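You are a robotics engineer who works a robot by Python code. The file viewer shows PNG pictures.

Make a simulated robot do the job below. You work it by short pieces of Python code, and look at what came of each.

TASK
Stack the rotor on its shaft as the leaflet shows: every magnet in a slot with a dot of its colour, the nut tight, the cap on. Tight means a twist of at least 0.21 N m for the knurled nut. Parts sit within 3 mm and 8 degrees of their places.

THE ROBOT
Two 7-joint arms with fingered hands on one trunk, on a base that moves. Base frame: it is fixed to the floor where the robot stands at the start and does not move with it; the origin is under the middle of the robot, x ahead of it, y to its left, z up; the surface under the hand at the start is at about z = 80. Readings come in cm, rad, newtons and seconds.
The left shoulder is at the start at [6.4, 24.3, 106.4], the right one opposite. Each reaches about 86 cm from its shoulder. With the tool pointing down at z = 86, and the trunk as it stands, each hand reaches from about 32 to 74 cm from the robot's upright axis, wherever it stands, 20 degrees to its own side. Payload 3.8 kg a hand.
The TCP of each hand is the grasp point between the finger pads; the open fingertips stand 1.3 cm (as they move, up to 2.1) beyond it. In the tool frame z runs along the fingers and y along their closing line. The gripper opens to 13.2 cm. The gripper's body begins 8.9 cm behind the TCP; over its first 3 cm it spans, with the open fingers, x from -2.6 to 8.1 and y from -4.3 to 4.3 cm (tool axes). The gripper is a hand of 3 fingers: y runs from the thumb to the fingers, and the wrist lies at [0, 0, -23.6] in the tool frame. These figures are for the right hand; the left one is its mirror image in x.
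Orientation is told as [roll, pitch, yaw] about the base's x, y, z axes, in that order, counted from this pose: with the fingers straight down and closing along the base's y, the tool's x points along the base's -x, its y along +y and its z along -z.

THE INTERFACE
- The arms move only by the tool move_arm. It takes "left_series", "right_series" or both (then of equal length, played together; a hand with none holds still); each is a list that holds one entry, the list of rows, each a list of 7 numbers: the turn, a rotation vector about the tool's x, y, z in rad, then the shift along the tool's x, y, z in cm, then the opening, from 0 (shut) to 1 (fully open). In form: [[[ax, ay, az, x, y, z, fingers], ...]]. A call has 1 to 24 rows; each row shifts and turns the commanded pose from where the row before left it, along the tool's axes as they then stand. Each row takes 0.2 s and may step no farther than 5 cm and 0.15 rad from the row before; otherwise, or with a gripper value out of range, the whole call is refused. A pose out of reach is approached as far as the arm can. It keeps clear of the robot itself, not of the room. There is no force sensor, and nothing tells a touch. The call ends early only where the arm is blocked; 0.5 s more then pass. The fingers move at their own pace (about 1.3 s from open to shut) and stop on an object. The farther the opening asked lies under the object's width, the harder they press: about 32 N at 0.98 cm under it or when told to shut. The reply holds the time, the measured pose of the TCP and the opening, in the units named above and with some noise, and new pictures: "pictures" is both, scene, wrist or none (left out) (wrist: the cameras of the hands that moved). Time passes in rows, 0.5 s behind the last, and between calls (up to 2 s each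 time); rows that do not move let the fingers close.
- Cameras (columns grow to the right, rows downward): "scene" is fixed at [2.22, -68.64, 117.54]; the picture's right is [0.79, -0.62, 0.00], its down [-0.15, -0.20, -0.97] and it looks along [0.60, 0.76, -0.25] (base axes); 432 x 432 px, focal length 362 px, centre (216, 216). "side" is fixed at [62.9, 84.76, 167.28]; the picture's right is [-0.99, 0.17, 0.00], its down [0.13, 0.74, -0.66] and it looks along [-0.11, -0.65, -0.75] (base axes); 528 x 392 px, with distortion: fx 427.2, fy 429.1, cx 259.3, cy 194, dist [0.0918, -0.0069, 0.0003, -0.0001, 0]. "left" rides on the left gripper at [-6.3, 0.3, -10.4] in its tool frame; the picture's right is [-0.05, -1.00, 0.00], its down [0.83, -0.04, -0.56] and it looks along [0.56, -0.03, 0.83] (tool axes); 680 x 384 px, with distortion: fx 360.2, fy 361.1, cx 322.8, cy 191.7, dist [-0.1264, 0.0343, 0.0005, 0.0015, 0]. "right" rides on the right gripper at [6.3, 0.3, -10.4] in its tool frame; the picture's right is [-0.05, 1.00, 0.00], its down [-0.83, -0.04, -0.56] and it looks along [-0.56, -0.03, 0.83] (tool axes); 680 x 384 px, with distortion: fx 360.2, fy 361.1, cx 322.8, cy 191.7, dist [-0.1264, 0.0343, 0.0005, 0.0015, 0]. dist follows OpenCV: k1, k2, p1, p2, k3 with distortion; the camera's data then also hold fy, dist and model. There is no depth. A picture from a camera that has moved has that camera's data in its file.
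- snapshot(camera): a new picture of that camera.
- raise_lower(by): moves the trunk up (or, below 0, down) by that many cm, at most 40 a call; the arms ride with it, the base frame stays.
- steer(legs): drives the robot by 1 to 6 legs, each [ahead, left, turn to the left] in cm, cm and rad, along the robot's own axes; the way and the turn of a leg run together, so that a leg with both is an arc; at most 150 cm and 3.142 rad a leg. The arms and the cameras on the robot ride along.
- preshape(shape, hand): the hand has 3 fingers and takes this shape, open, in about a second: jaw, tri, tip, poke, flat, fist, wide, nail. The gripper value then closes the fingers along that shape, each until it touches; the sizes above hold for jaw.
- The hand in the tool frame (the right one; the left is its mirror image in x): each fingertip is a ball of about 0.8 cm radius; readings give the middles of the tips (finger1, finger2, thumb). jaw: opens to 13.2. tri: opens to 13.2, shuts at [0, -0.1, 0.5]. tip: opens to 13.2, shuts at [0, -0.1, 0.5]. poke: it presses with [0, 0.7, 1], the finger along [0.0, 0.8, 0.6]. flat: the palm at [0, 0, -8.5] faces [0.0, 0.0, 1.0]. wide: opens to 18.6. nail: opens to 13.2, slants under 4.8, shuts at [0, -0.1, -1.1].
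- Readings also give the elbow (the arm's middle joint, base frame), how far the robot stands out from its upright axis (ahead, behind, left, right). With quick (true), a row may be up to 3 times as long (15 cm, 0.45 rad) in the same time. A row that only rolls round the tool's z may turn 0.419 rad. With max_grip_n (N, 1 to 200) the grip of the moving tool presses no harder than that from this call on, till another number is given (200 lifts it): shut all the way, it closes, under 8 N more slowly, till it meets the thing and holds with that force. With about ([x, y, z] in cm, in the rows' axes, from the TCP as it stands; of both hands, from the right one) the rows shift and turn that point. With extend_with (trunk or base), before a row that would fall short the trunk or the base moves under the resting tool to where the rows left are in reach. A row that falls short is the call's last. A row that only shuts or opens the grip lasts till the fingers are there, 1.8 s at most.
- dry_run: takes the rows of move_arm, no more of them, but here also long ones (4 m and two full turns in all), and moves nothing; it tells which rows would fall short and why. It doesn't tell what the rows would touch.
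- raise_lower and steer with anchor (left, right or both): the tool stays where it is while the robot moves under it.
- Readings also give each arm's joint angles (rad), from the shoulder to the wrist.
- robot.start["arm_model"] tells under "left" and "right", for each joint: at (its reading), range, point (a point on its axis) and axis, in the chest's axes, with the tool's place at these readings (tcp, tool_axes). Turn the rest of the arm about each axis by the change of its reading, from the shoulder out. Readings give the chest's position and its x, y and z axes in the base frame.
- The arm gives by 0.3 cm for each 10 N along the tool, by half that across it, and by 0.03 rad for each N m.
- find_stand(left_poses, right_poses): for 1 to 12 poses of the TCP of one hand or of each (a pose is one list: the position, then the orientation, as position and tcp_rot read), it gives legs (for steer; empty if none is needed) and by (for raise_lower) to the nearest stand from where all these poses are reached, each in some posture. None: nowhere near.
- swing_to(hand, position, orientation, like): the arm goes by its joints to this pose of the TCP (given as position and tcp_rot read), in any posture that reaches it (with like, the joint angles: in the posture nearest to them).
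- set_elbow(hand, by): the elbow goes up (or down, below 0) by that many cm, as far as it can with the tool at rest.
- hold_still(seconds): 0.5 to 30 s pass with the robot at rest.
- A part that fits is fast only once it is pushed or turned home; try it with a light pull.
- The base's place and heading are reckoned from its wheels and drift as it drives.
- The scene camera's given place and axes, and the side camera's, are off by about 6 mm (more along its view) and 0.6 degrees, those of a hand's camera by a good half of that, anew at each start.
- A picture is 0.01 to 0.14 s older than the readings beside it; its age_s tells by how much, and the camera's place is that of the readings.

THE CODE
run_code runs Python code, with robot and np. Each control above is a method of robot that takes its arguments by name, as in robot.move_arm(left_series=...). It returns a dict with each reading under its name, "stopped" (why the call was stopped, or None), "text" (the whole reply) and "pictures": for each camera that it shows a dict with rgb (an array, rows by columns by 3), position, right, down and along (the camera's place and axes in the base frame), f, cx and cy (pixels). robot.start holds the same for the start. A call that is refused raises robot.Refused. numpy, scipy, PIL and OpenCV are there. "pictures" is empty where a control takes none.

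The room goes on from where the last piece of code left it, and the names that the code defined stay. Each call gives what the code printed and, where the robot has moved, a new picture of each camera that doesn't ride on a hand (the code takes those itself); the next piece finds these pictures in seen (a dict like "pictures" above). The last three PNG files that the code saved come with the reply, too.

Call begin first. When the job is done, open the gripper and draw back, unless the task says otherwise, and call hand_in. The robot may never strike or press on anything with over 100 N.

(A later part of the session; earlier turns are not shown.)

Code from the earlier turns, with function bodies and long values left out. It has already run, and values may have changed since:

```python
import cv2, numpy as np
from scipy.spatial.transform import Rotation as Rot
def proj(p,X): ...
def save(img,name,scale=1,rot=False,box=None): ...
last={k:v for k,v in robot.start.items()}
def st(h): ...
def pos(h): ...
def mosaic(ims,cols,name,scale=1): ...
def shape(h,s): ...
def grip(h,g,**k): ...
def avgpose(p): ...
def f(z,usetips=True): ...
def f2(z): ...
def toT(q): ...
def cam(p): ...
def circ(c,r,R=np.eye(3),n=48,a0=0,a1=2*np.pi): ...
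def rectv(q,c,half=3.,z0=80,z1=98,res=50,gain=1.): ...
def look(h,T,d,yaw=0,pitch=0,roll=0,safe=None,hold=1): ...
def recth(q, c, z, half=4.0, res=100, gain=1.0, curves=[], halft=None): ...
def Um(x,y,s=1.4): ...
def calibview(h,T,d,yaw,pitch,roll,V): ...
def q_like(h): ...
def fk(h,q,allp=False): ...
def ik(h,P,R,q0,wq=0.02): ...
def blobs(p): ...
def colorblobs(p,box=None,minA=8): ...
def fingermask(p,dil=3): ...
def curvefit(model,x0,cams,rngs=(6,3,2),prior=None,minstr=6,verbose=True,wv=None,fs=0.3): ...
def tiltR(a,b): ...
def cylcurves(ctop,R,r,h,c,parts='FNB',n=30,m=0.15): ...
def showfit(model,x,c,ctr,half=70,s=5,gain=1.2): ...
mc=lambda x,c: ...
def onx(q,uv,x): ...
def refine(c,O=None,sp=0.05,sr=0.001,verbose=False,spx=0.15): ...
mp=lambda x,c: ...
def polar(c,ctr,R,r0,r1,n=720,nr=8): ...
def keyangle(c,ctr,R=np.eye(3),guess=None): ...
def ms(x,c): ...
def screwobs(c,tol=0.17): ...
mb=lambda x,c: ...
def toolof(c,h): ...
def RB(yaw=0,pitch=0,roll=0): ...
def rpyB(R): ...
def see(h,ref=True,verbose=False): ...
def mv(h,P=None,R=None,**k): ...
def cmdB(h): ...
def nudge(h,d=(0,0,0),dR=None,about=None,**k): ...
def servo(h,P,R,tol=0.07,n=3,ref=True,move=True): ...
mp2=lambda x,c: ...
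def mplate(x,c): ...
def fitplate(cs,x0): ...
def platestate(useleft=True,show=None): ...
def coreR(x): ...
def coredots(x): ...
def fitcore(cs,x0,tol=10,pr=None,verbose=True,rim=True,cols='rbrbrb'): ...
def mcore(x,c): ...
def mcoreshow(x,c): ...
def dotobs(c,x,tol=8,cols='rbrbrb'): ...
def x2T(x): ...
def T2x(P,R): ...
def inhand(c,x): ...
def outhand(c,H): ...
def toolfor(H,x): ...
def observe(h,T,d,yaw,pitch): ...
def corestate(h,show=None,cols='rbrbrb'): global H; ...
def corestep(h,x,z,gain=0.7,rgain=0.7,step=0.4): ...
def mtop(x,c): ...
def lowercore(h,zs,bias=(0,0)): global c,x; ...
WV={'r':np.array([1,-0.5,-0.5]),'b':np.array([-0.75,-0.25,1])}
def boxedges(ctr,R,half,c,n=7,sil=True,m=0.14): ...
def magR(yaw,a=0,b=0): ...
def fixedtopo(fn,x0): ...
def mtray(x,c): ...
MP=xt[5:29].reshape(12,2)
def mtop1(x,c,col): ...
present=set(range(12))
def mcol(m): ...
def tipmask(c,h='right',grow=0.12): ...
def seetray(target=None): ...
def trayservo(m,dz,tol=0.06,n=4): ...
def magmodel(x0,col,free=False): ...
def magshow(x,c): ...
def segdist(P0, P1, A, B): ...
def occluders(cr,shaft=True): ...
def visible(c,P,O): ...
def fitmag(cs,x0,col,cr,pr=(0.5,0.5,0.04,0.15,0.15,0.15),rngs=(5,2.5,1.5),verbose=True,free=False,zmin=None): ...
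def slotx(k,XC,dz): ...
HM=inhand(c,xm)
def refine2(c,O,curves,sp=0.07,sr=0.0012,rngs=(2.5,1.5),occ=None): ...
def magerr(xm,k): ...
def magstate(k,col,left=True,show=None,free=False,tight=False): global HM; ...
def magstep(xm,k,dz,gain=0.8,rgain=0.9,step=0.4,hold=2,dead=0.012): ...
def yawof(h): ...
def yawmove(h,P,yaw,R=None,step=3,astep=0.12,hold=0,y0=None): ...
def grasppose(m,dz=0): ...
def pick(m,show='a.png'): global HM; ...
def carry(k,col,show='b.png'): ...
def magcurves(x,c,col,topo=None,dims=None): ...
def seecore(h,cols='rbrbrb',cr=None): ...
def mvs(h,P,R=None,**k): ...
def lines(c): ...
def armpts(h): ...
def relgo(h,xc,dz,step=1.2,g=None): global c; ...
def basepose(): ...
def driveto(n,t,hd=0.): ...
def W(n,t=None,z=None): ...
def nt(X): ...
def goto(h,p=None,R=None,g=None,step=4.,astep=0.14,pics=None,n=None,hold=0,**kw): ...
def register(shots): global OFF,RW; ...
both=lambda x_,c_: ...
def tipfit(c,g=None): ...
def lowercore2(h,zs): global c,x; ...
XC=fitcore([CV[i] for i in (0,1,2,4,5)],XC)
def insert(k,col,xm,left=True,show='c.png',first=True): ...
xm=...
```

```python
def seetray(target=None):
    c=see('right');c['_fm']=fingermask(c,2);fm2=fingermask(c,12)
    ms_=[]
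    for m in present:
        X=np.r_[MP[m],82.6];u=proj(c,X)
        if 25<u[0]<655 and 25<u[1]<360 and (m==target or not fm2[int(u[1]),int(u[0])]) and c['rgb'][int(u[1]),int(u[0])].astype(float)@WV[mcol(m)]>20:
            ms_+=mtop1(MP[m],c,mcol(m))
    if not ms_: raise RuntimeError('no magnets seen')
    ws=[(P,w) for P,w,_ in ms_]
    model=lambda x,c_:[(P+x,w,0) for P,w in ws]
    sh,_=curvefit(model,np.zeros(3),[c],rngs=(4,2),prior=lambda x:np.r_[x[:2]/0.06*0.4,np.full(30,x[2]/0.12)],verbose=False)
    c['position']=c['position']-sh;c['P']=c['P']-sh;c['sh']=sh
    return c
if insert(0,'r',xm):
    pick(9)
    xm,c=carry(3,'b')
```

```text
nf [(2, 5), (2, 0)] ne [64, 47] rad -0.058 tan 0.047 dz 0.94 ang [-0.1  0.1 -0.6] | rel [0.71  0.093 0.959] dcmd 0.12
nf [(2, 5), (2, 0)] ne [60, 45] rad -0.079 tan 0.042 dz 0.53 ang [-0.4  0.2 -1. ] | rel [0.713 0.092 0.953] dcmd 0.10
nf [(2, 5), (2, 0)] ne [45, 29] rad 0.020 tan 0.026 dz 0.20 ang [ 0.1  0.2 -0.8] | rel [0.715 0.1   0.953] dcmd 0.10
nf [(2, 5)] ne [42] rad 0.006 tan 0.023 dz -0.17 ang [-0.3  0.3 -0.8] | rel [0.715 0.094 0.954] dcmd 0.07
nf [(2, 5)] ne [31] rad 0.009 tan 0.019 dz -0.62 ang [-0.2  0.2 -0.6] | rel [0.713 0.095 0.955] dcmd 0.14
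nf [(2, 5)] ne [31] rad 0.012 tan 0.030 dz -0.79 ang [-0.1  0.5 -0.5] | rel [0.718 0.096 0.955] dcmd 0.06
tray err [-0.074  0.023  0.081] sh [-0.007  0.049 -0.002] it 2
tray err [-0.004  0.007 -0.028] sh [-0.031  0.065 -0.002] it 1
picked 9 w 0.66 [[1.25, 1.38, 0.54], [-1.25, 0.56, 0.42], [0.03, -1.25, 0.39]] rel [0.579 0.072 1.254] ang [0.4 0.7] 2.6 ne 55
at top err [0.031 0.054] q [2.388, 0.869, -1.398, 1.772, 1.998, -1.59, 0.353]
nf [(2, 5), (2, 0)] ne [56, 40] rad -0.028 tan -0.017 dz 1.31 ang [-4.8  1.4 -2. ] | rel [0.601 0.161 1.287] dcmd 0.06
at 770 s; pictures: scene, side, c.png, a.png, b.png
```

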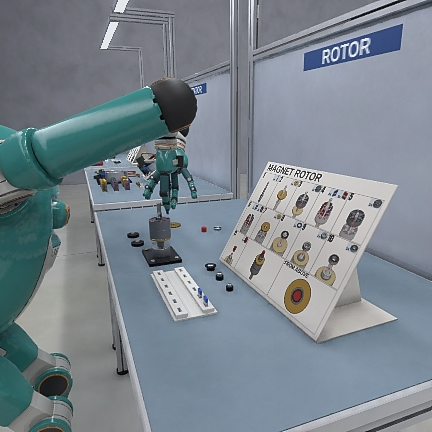

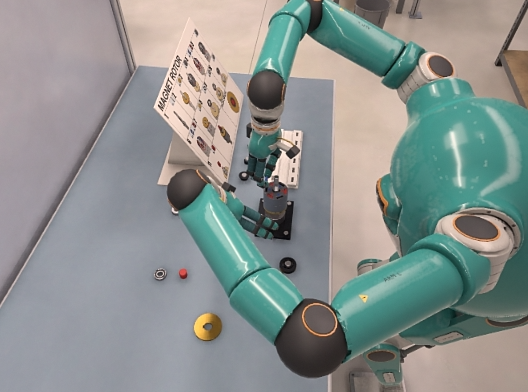

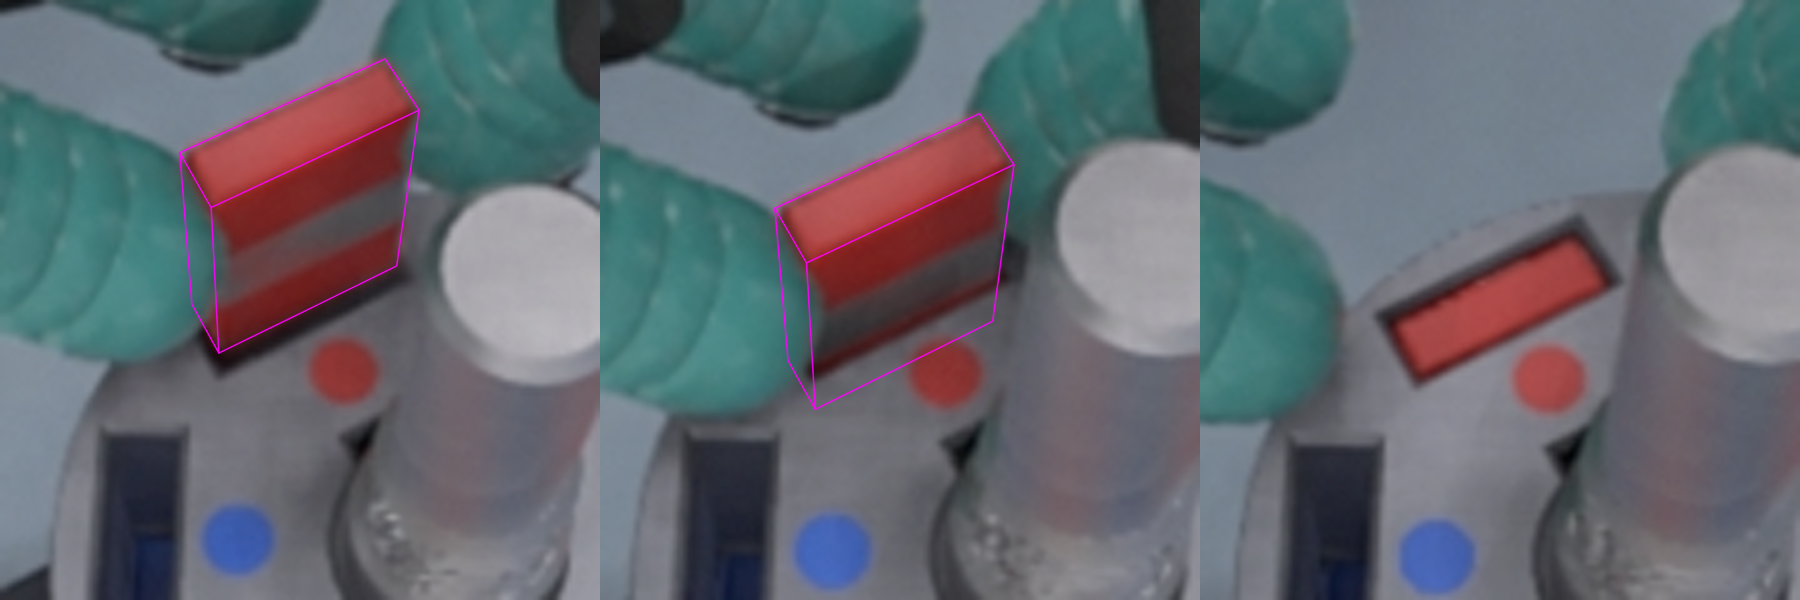

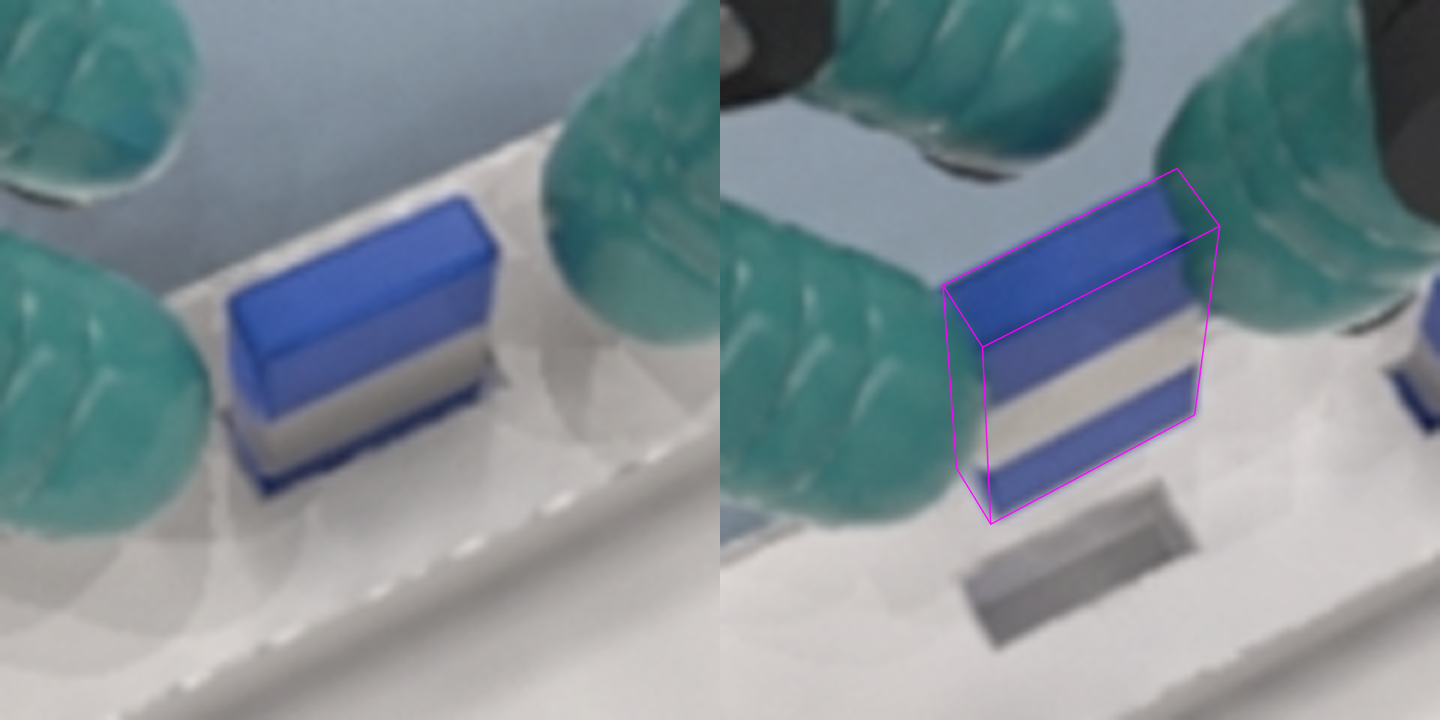

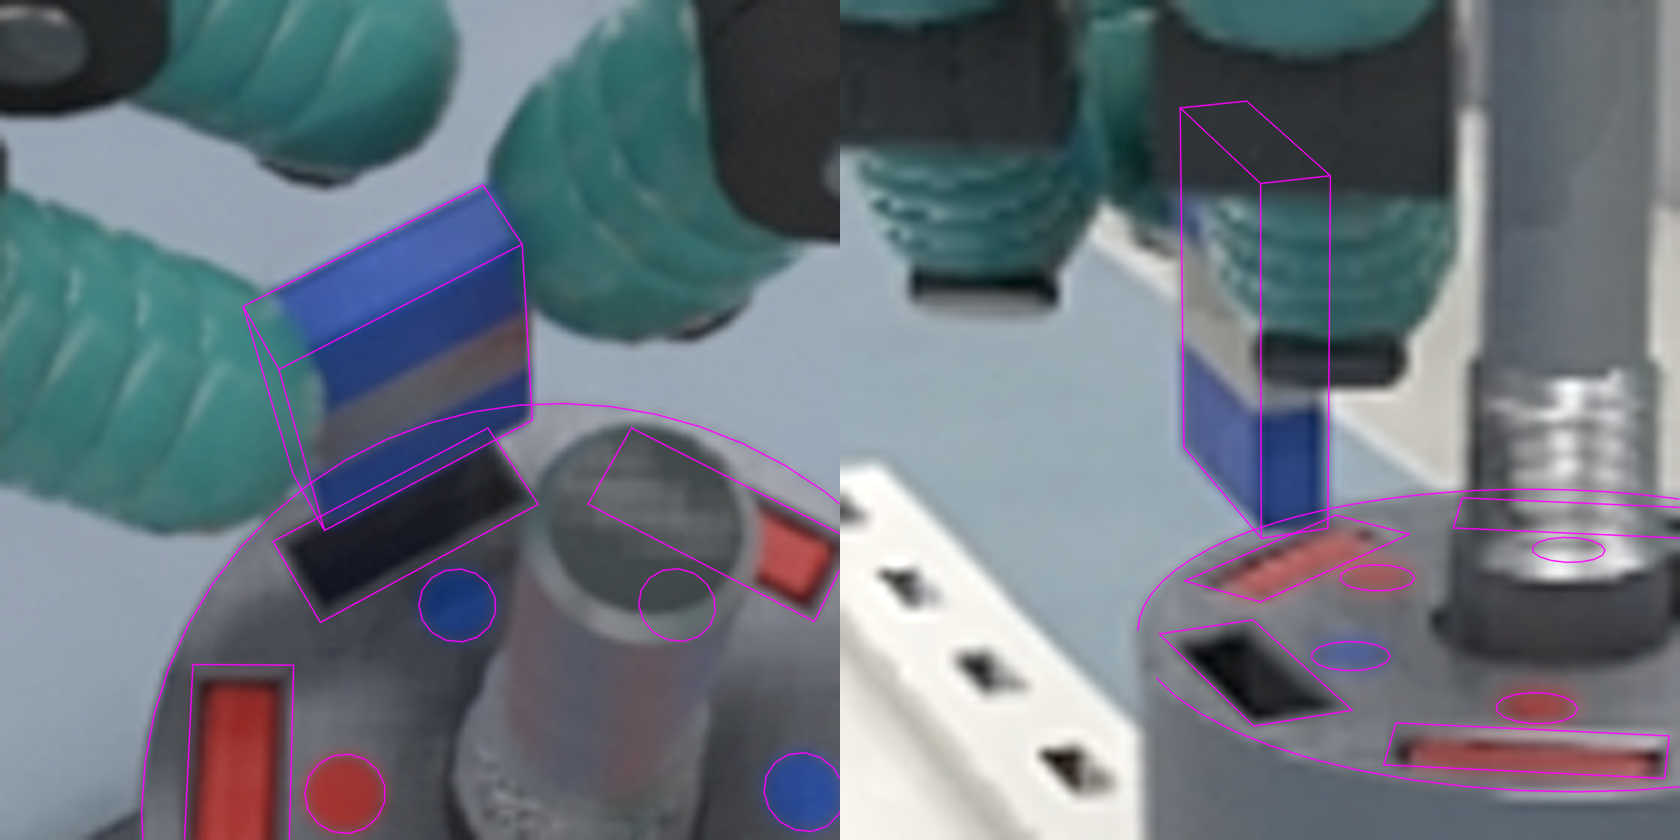

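```python
if insert(3,'b',xm):
    pick(10)
    xm,c=carry(5,'b')
```

```text
nf [(2, 4), (2, 0)] ne [52, 42] rad -0.036 tan 0.026 dz 0.89 ang [-1.2  0.7 -0.8] | rel [0.597 0.14  1.275] dcmd 0.09
nf [(2, 4), (2, 0)] ne [49, 42] rad 0.027 tan -0.000 dz 0.49 ang [-1.3  0.6 -0.7] | rel [0.598 0.14  1.272] dcmd 0.10
nf [(2, 4), (2, 0)] ne [35, 21] rad 0.035 tan -0.002 dz 0.18 ang [-1.5  0.5 -1. ] | rel [0.603 0.152 1.269] dcmd 0.12
nf [(2, 4)] ne [35] rad 0.023 tan 0.031 dz -0.25 ang [-1.4  0.6 -1.1] | rel [0.617 0.18  1.271] dcmd 0.17
nf [(2, 4)] ne [33] rad 0.016 tan 0.026 dz -0.45 ang [-1.4  0.6 -1.2] | rel [0.617 0.18  1.271] dcmd 0.07
nf [(2, 4)] ne [23] rad 0.015 tan 0.020 dz -0.85 ang [-1.5  0.6 -1. ] | rel [0.615 0.168 1.27 ] dcmd 0.05
tray err [-0.001  0.024 -0.006] sh [ 0.031 -0.041 -0.001] it 2
tray err [-0.041  0.031  0.054] sh [ 0.027  0.034 -0.002] it 1
picked 10 w 0.53 [[1.24, 1.46, 0.65], [-1.17, 0.52, 0.37], [0.0, -1.21, 0.47]] rel [0.619 0.16  1.174] ang [0.3 0.2] 2.2 ne 56
at top err [-0.03   0.038] q [2.292, 0.763, -1.216, 1.82, 1.939, -1.691, -1.566]
nf [(0, 4), (2, 0)] ne [55, 52] rad -0.019 tan -0.037 dz 1.23 ang [-0.8  1.4 -0.6] | rel [0.642 0.204 1.189] dcmd 0.16
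at 802 s; pictures: scene, side, c.png, a.png, b.png
```

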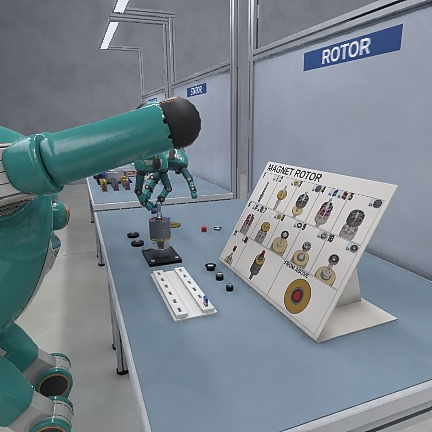

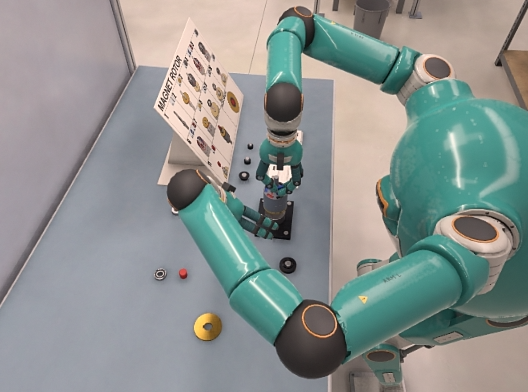

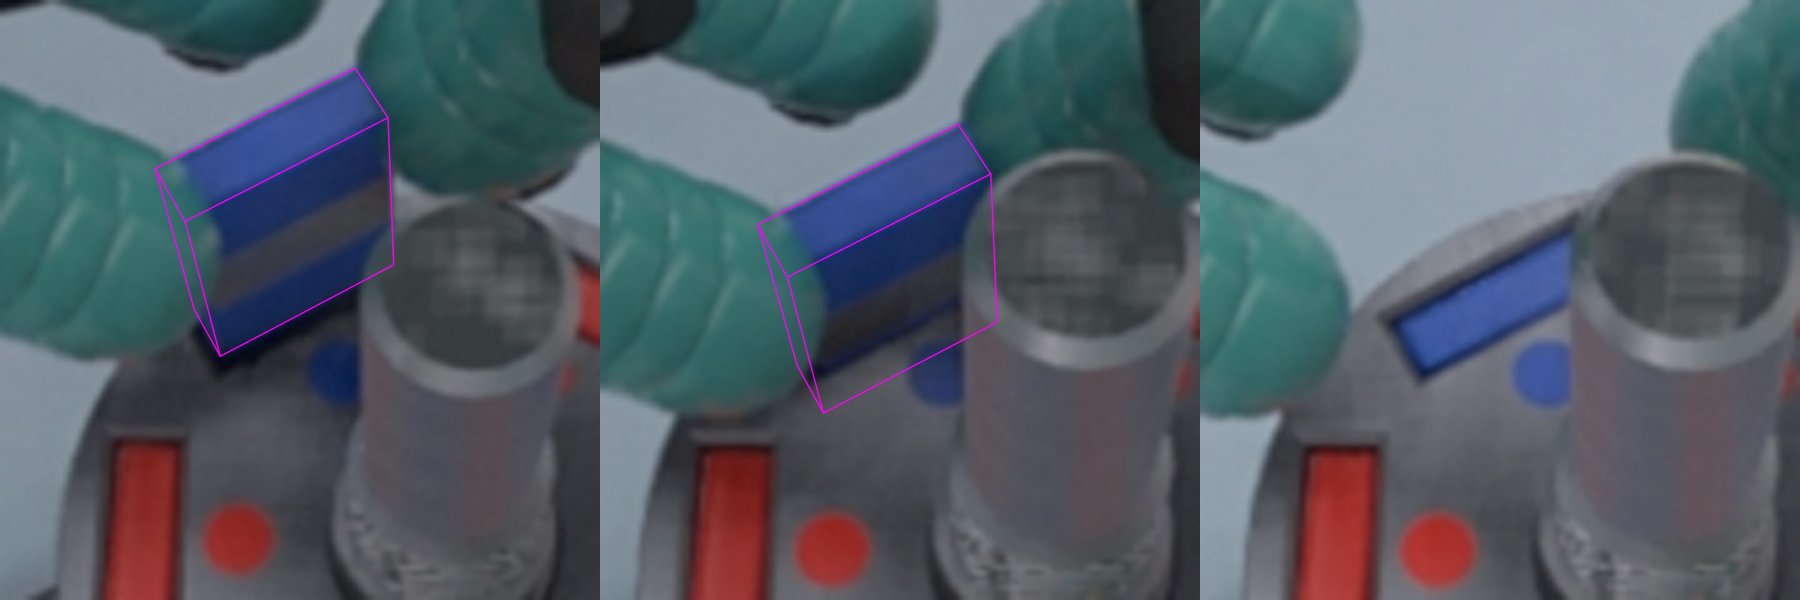

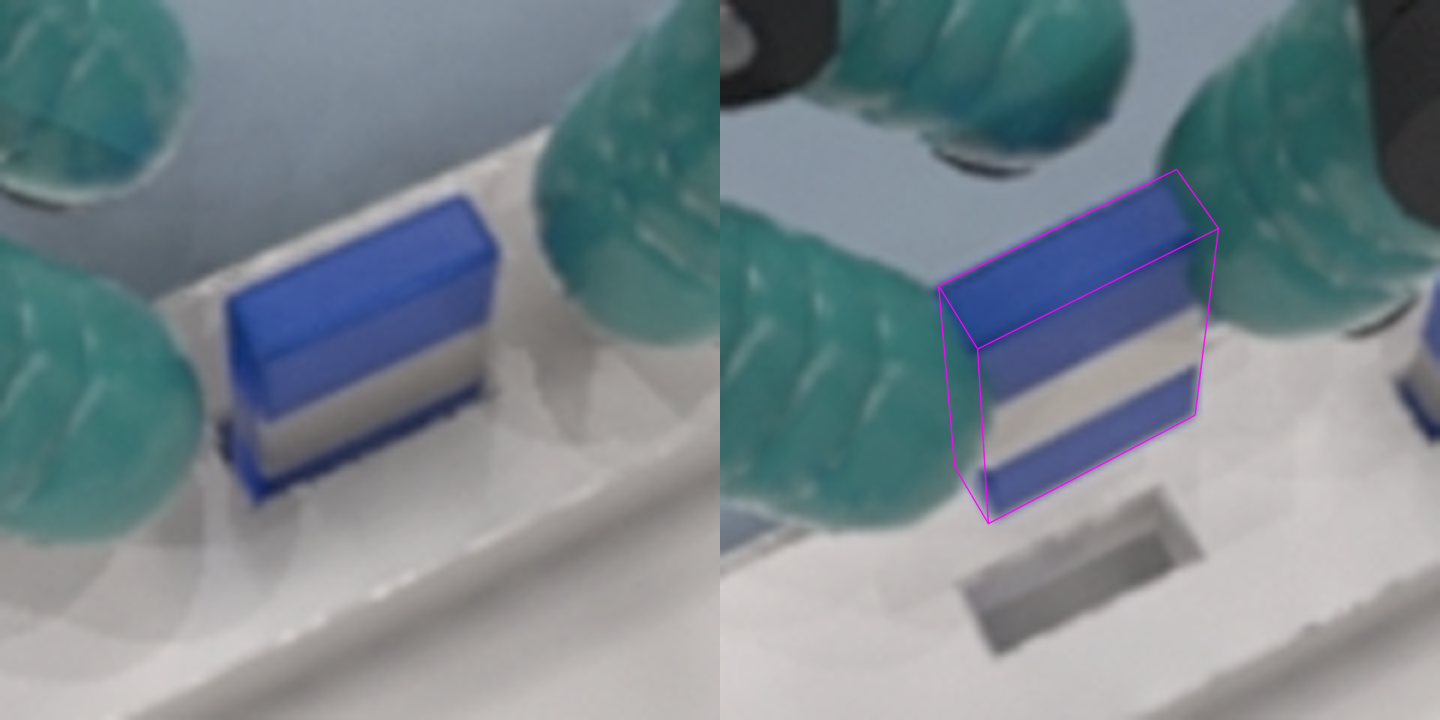

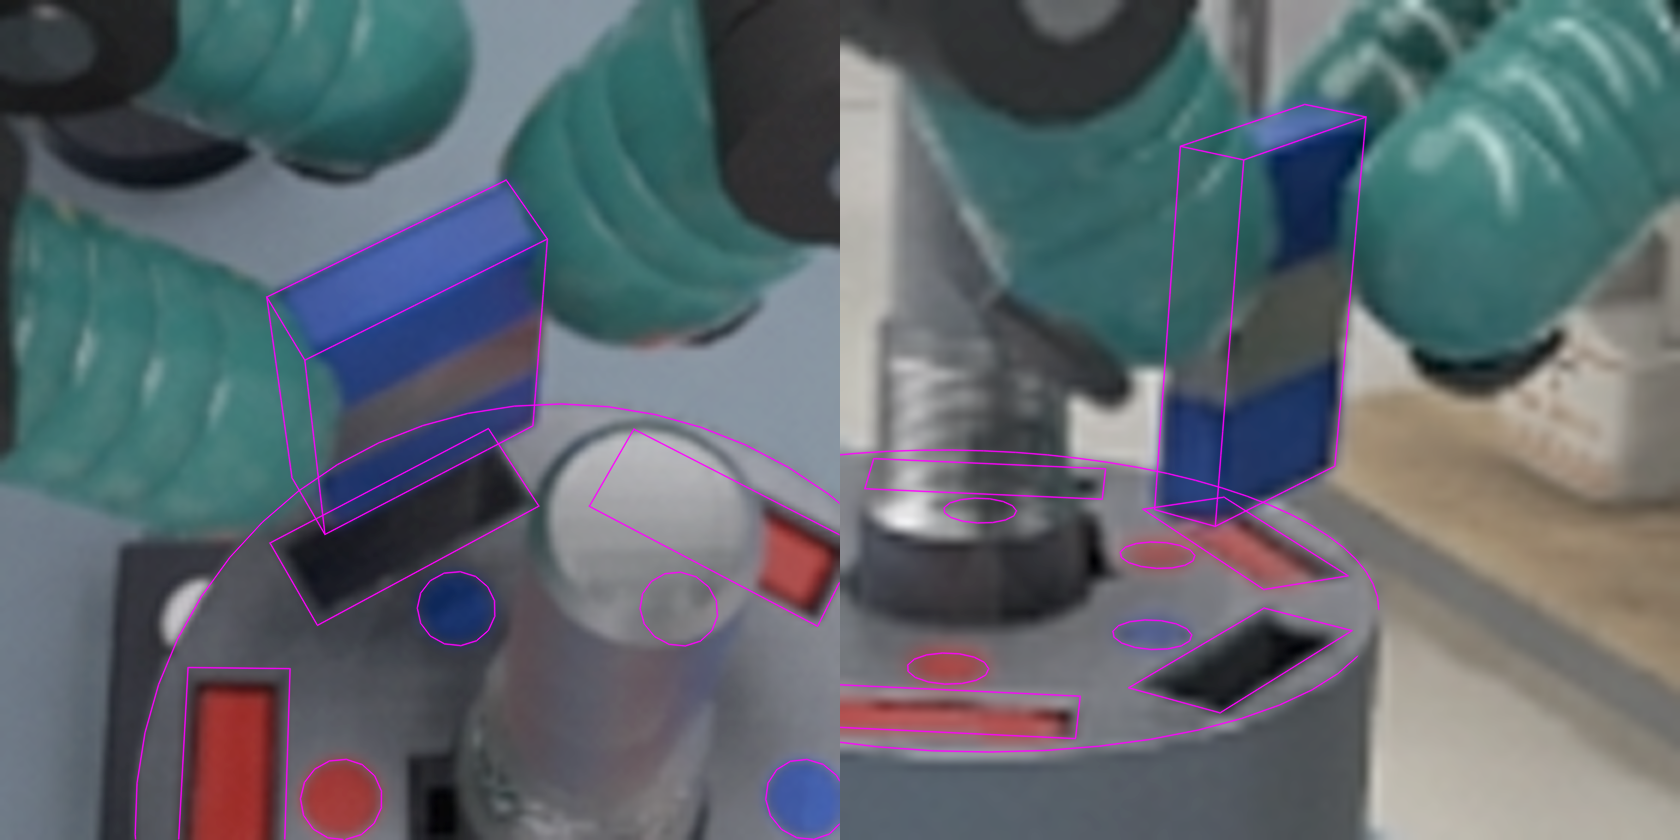

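```python
if insert(5,'b',xm):
    observe('left',[40.9,30.6,91],26,1.7,0.58)
    pick(11)
    xm,c=carry(1,'b')
```

```text
nf [(0, 4), (2, 0)] ne [57, 51] rad 0.062 tan -0.005 dz 0.91 ang [-1.5  0.1 -0.9] | rel [0.646 0.204 1.18 ] dcmd 0.16
nf [(0, 4), (2, 0)] ne [49, 48] rad -0.016 tan 0.056 dz 0.51 ang [ 0.4  0.3 -0.8] | rel [0.669 0.226 1.156] dcmd 0.18
nf [(0, 4), (2, 0)] ne [39, 32] rad -0.018 tan 0.046 dz 0.20 ang [-0.2  0.7 -0.9] | rel [0.674 0.24  1.17 ] dcmd 0.16
nf [(0, 4)] ne [37] rad -0.007 tan 0.058 dz -0.18 ang [-0.2  0.2 -0.9] | rel [0.667 0.245 1.17 ] dcmd 0.14
nf [(0, 4)] ne [33] rad -0.001 tan 0.009 dz -0.52 ang [-0.2  0.1 -1.2] | rel [0.662 0.248 1.17 ] dcmd 0.10
nf [(0, 4)] ne [24] rad -0.020 tan -0.009 dz -0.87 ang [-0.2 -0.3 -1. ] | rel [0.644 0.227 1.17 ] dcmd 0.10
left at [38.782 43.375 95.918] elbow [ 22.855  82.541 117.08 ]
tray err [-0.031  0.05  -0.001] sh [ 0.119 -0.103 -0.002] it 1
tray err [ 0.076 -0.02  -0.014] sh [-0.023  0.033 -0.003] it 4
picked 11 w 0.51 [[1.21, 1.57, 0.55], [-1.27, 0.51, 0.39], [-0.02, -1.14, 0.46]] rel [0.509 0.278 1.24 ] ang [-1.2  0.8] 1.7 ne 56
at top err [-0.062  0.187] q [2.555, 0.958, -1.566, 1.953, 2.117, -1.45, 2.487]
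nf [(2, 5), (2, 0)] ne [56, 52] rad 0.022 tan -0.094 dz 1.29 ang [-1.8  1.8 -0.5] | rel [0.528 0.315 1.248] dcmd 0.08
at 838 s; pictures: scene, side, c.png, a.png, b.png
```

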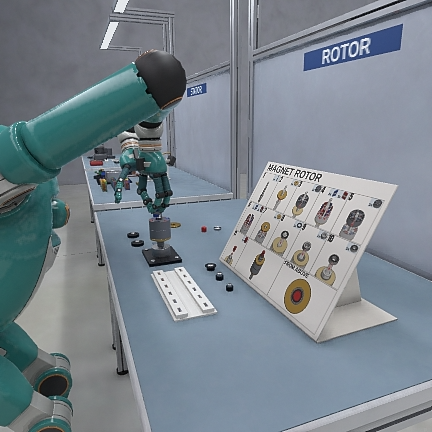

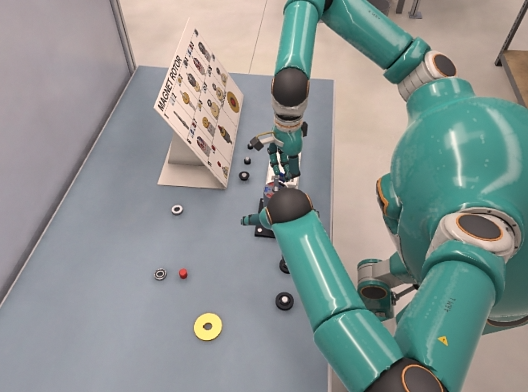

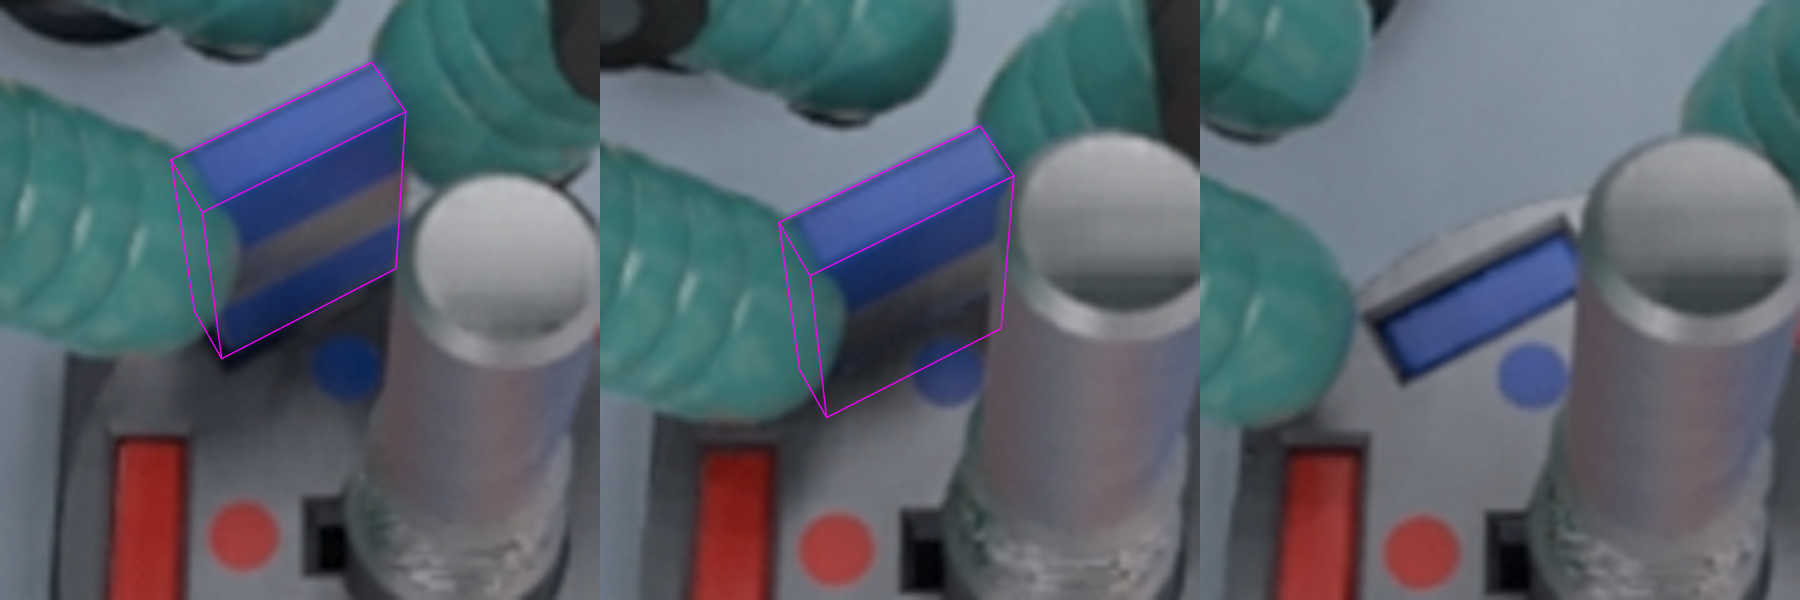

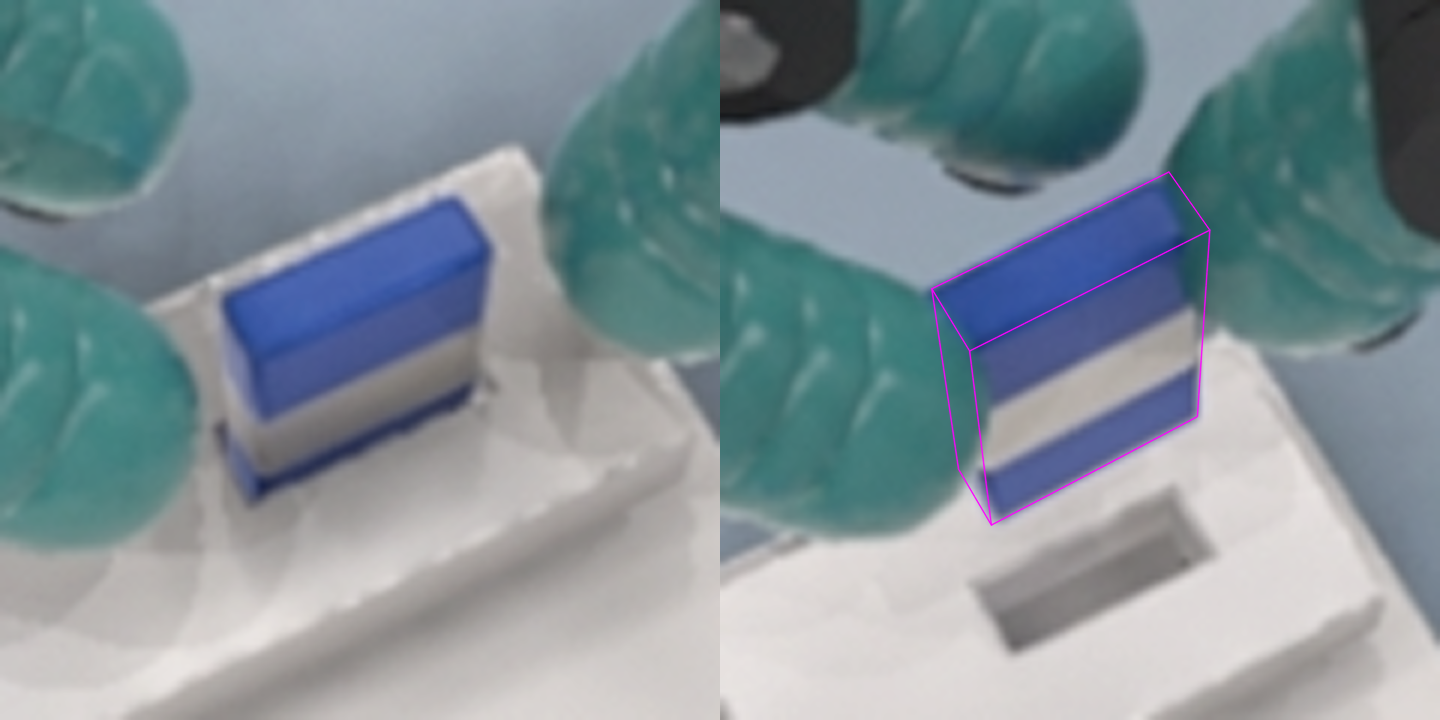

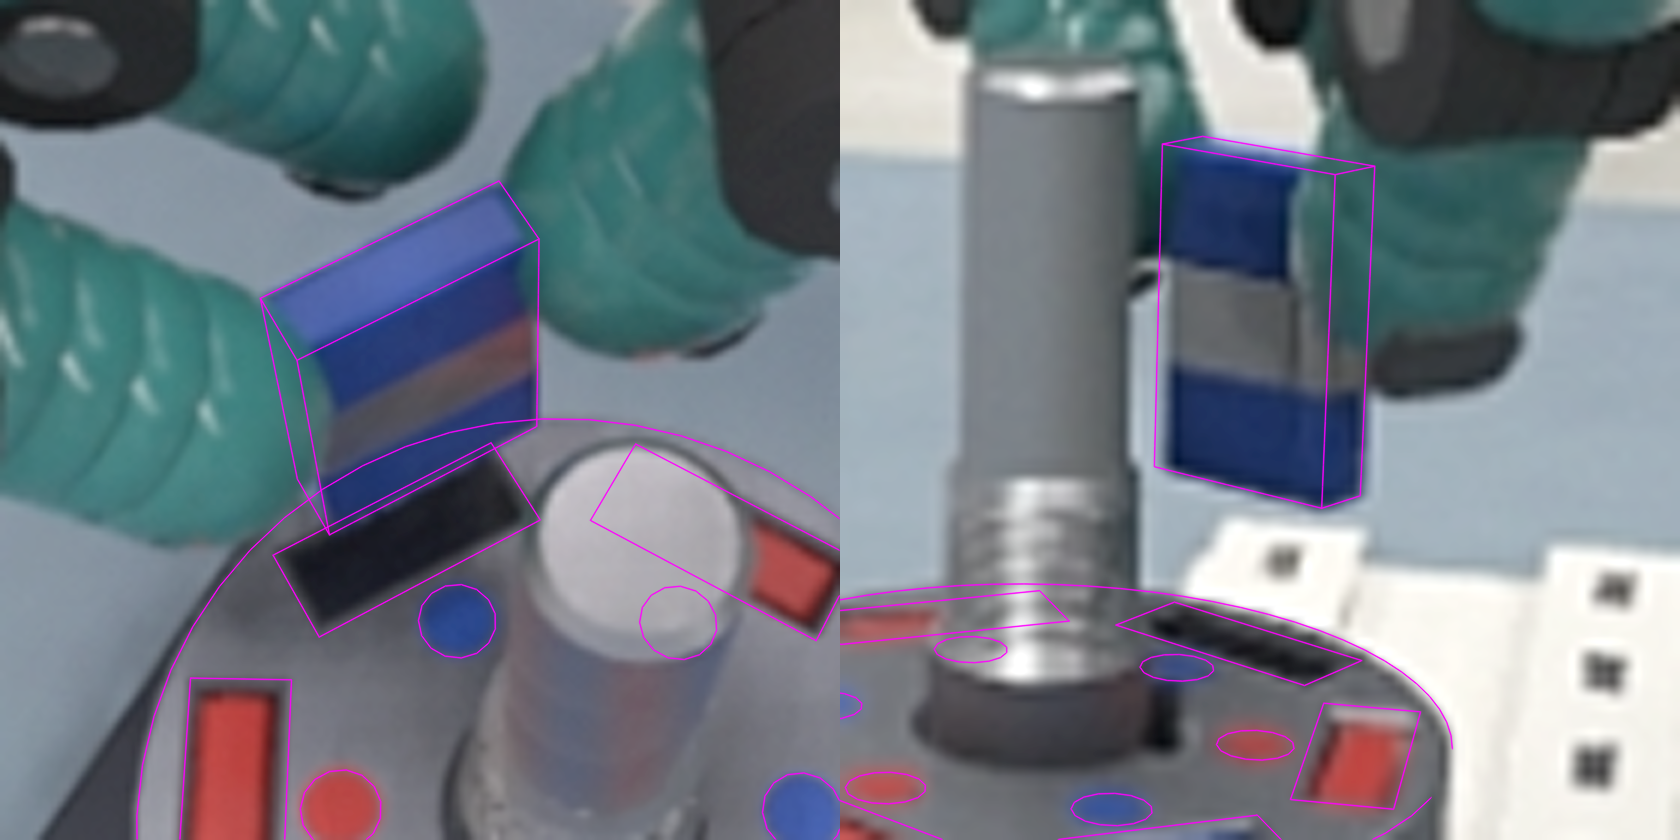

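```python
import inspect
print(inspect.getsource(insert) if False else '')
insert(1,'b',xm)
print(st('right'))
```

```text
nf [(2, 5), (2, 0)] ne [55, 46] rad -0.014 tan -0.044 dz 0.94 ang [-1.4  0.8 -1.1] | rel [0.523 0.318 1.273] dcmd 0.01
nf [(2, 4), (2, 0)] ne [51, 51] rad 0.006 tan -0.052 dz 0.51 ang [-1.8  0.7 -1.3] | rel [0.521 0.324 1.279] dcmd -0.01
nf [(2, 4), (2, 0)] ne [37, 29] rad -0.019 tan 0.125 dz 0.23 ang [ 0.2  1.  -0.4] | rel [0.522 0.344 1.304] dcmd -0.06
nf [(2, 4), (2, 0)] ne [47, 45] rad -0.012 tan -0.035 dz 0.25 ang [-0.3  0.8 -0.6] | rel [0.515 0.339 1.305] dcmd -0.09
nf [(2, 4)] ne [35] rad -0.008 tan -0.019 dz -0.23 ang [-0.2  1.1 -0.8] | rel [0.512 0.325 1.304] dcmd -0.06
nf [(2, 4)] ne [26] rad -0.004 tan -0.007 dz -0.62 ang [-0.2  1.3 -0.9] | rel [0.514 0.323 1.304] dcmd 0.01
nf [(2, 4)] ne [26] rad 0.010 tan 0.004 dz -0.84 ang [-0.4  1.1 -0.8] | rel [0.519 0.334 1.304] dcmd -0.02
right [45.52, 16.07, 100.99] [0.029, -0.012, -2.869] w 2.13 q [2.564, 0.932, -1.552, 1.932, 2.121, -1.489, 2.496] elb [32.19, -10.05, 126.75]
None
at 847 s; pictures: scene, side, c.png
```

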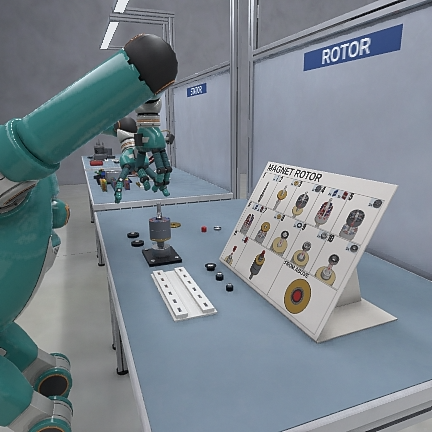

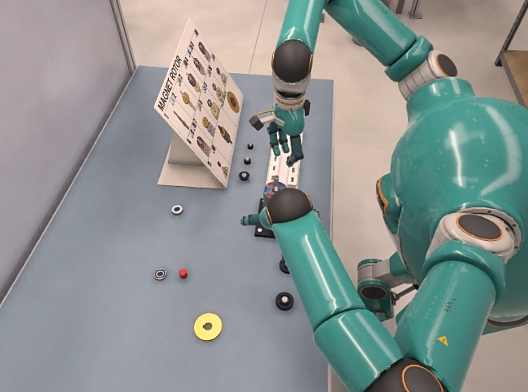

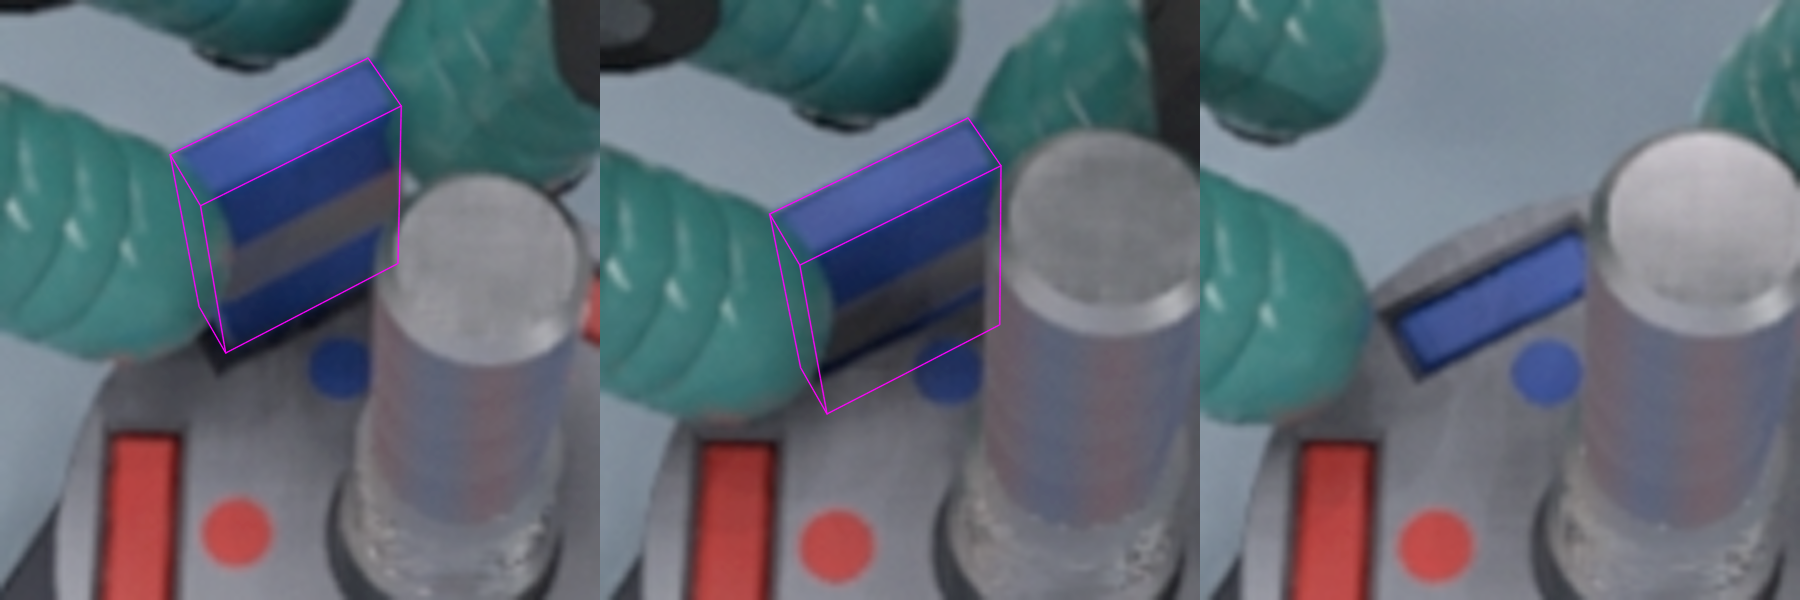

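```python
yawmove('right',[36,26,102],0.3)
print(st('right'), st('left'))
cl=see('left'); cr=see('right')
def crop(c,P,half,s):
    u=proj(c,np.array(P,float))
    u=np.array(u).ravel()
    x,y=int(u[0]),int(u[1])
    im=c['rgb']
    H,Wd=im.shape[:2]
    pad=np.pad(im,((half,half),(half,half),(0,0)))
    out=pad[max(y,0):max(y,0)+2*half,max(x,0):max(x,0)+2*half]
    import cv2
    return cv2.resize(out,None,fx=s,fy=s,interpolation=cv2.INTER_CUBIC)
import cv2
from PIL import Image
a=crop(cl,[40.95,30.6,91.4],100,4); b=crop(cr,[40.95,30.6,91.4],100,4)
Image.fromarray(np.hstack([a,b])).save('c.png')
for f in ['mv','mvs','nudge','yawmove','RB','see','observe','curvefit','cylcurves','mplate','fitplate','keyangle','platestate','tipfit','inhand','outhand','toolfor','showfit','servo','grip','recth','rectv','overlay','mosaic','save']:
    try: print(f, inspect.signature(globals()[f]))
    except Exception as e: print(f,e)
```

```text
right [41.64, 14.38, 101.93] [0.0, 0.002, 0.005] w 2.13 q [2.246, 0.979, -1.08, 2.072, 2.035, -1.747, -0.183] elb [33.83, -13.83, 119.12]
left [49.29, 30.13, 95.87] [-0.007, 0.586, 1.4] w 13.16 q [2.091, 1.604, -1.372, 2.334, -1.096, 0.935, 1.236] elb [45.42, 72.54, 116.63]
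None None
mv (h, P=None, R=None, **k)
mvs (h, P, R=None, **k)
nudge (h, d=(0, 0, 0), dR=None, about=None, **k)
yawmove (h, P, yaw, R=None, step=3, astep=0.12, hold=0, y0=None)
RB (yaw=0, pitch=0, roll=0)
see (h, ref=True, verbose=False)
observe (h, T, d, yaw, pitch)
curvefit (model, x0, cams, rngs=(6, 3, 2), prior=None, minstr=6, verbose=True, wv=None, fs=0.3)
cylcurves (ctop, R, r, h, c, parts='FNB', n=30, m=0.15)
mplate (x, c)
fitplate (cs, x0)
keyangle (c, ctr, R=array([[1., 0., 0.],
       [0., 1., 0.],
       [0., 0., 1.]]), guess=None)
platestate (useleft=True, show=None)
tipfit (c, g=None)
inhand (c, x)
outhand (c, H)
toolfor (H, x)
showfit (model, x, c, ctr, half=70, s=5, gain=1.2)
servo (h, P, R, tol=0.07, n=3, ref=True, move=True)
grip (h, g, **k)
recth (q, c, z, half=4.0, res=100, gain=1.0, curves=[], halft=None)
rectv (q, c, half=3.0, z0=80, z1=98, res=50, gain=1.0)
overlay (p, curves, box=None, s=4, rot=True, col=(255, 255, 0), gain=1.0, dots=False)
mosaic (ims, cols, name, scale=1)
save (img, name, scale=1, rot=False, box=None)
at 852 s; pictures: scene, side, c.png
```

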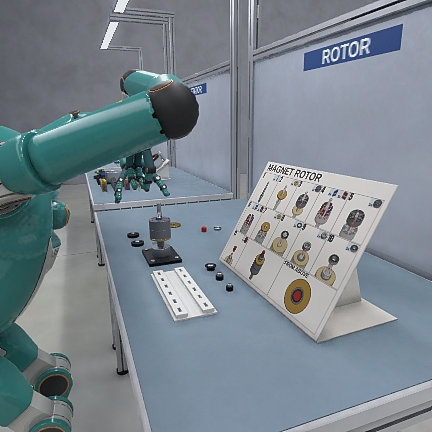

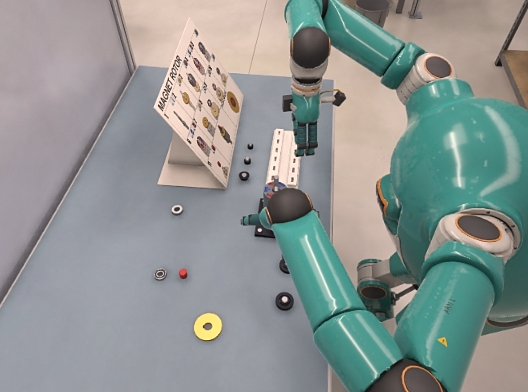

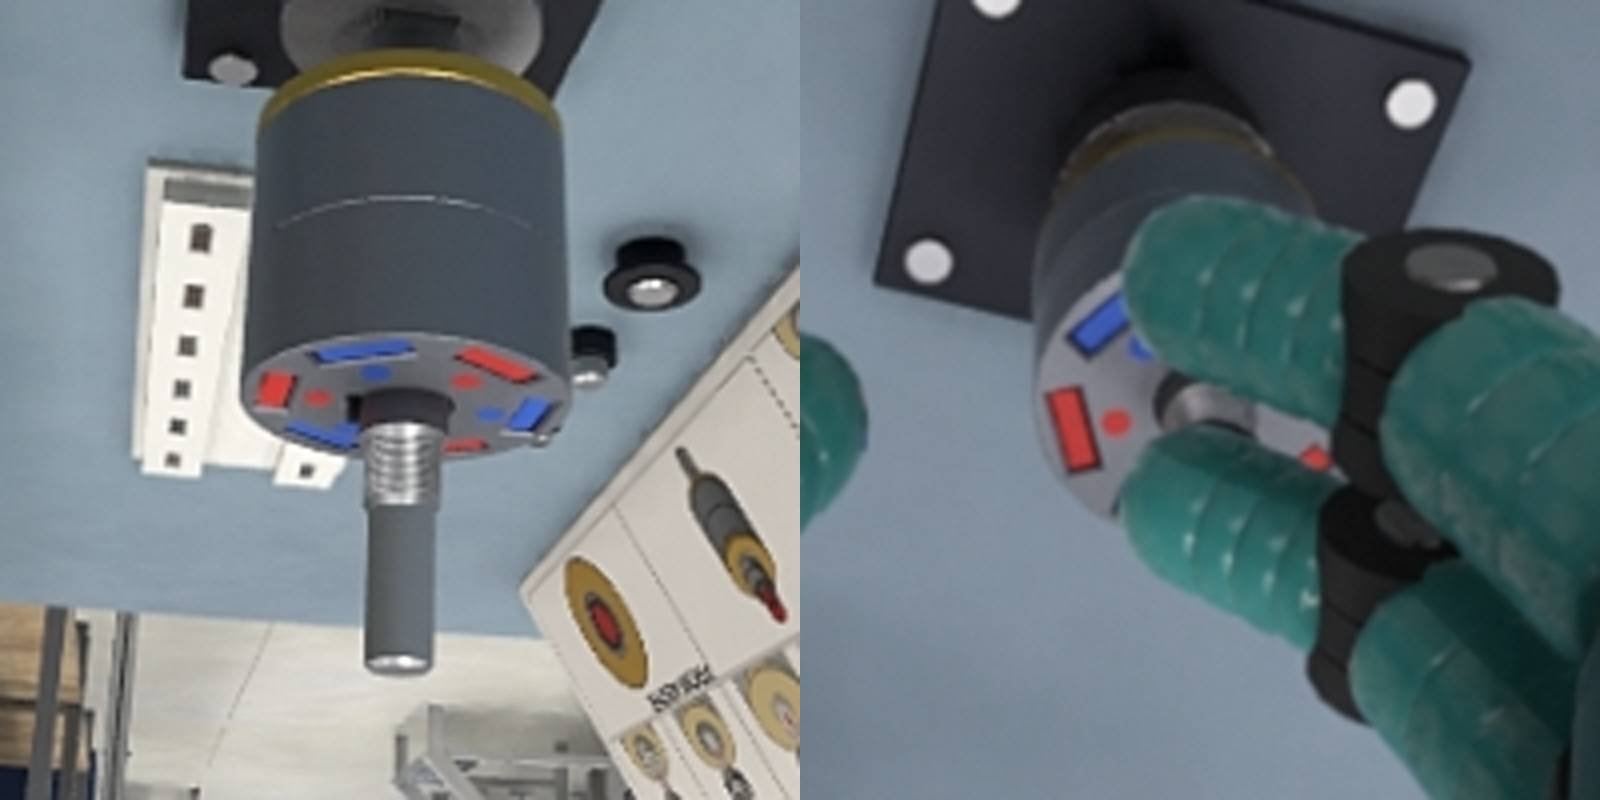

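```python
print(pos('left'), rpyB(cmdB('left')[1]) if False else '')
mvs('left',[42,48,103],RB(1.7,0.2))
yawmove('left',[52.3,60.4,93],0.0)
shape('left','nail')
print(last.keys())
c=see('left')
print(c['P'],c['tips'])
save(c['rgb'],'a.png',2,rot=True)
print(st('left'))
```

```text
[38.782 43.375 95.918] 
dict_keys(['stopped', 'text', 't', 'left_position', 'left_tcp_rot', 'left_width', 'left_shape', 'left_fingertips', 'left_joint angles', 'left_elbow', 'right_position', 'right_tcp_rot', 'right_width', 'right_shape', 'right_fingertips', 'right_joint angles', 'right_elbow', 'trunk travel left (down, up)', 'robot x, y, heading', 'stands out', 'chest position', 'chest axes', 'pictures', 'arm_model', "right joints allow a turn about the tool's z of", 'taken', "left joints allow a turn about the tool's z of", 'right hand out of reach, approached as far as the arm can'])
[52.308 60.449 93.027] [[-1.19  7.37  0.46]
 [ 1.21  7.34  0.49]
 [ 0.   -7.51  0.34]]
left [67.19, 42.73, 93.0] [-0.004, 0.001, -0.294] w 13.16 q [2.025, 1.382, -1.365, 1.7, -1.344, 1.59, -0.806] elb [49.98, 67.07, 115.34]
None
at 858 s; pictures: scene, side, a.png
```

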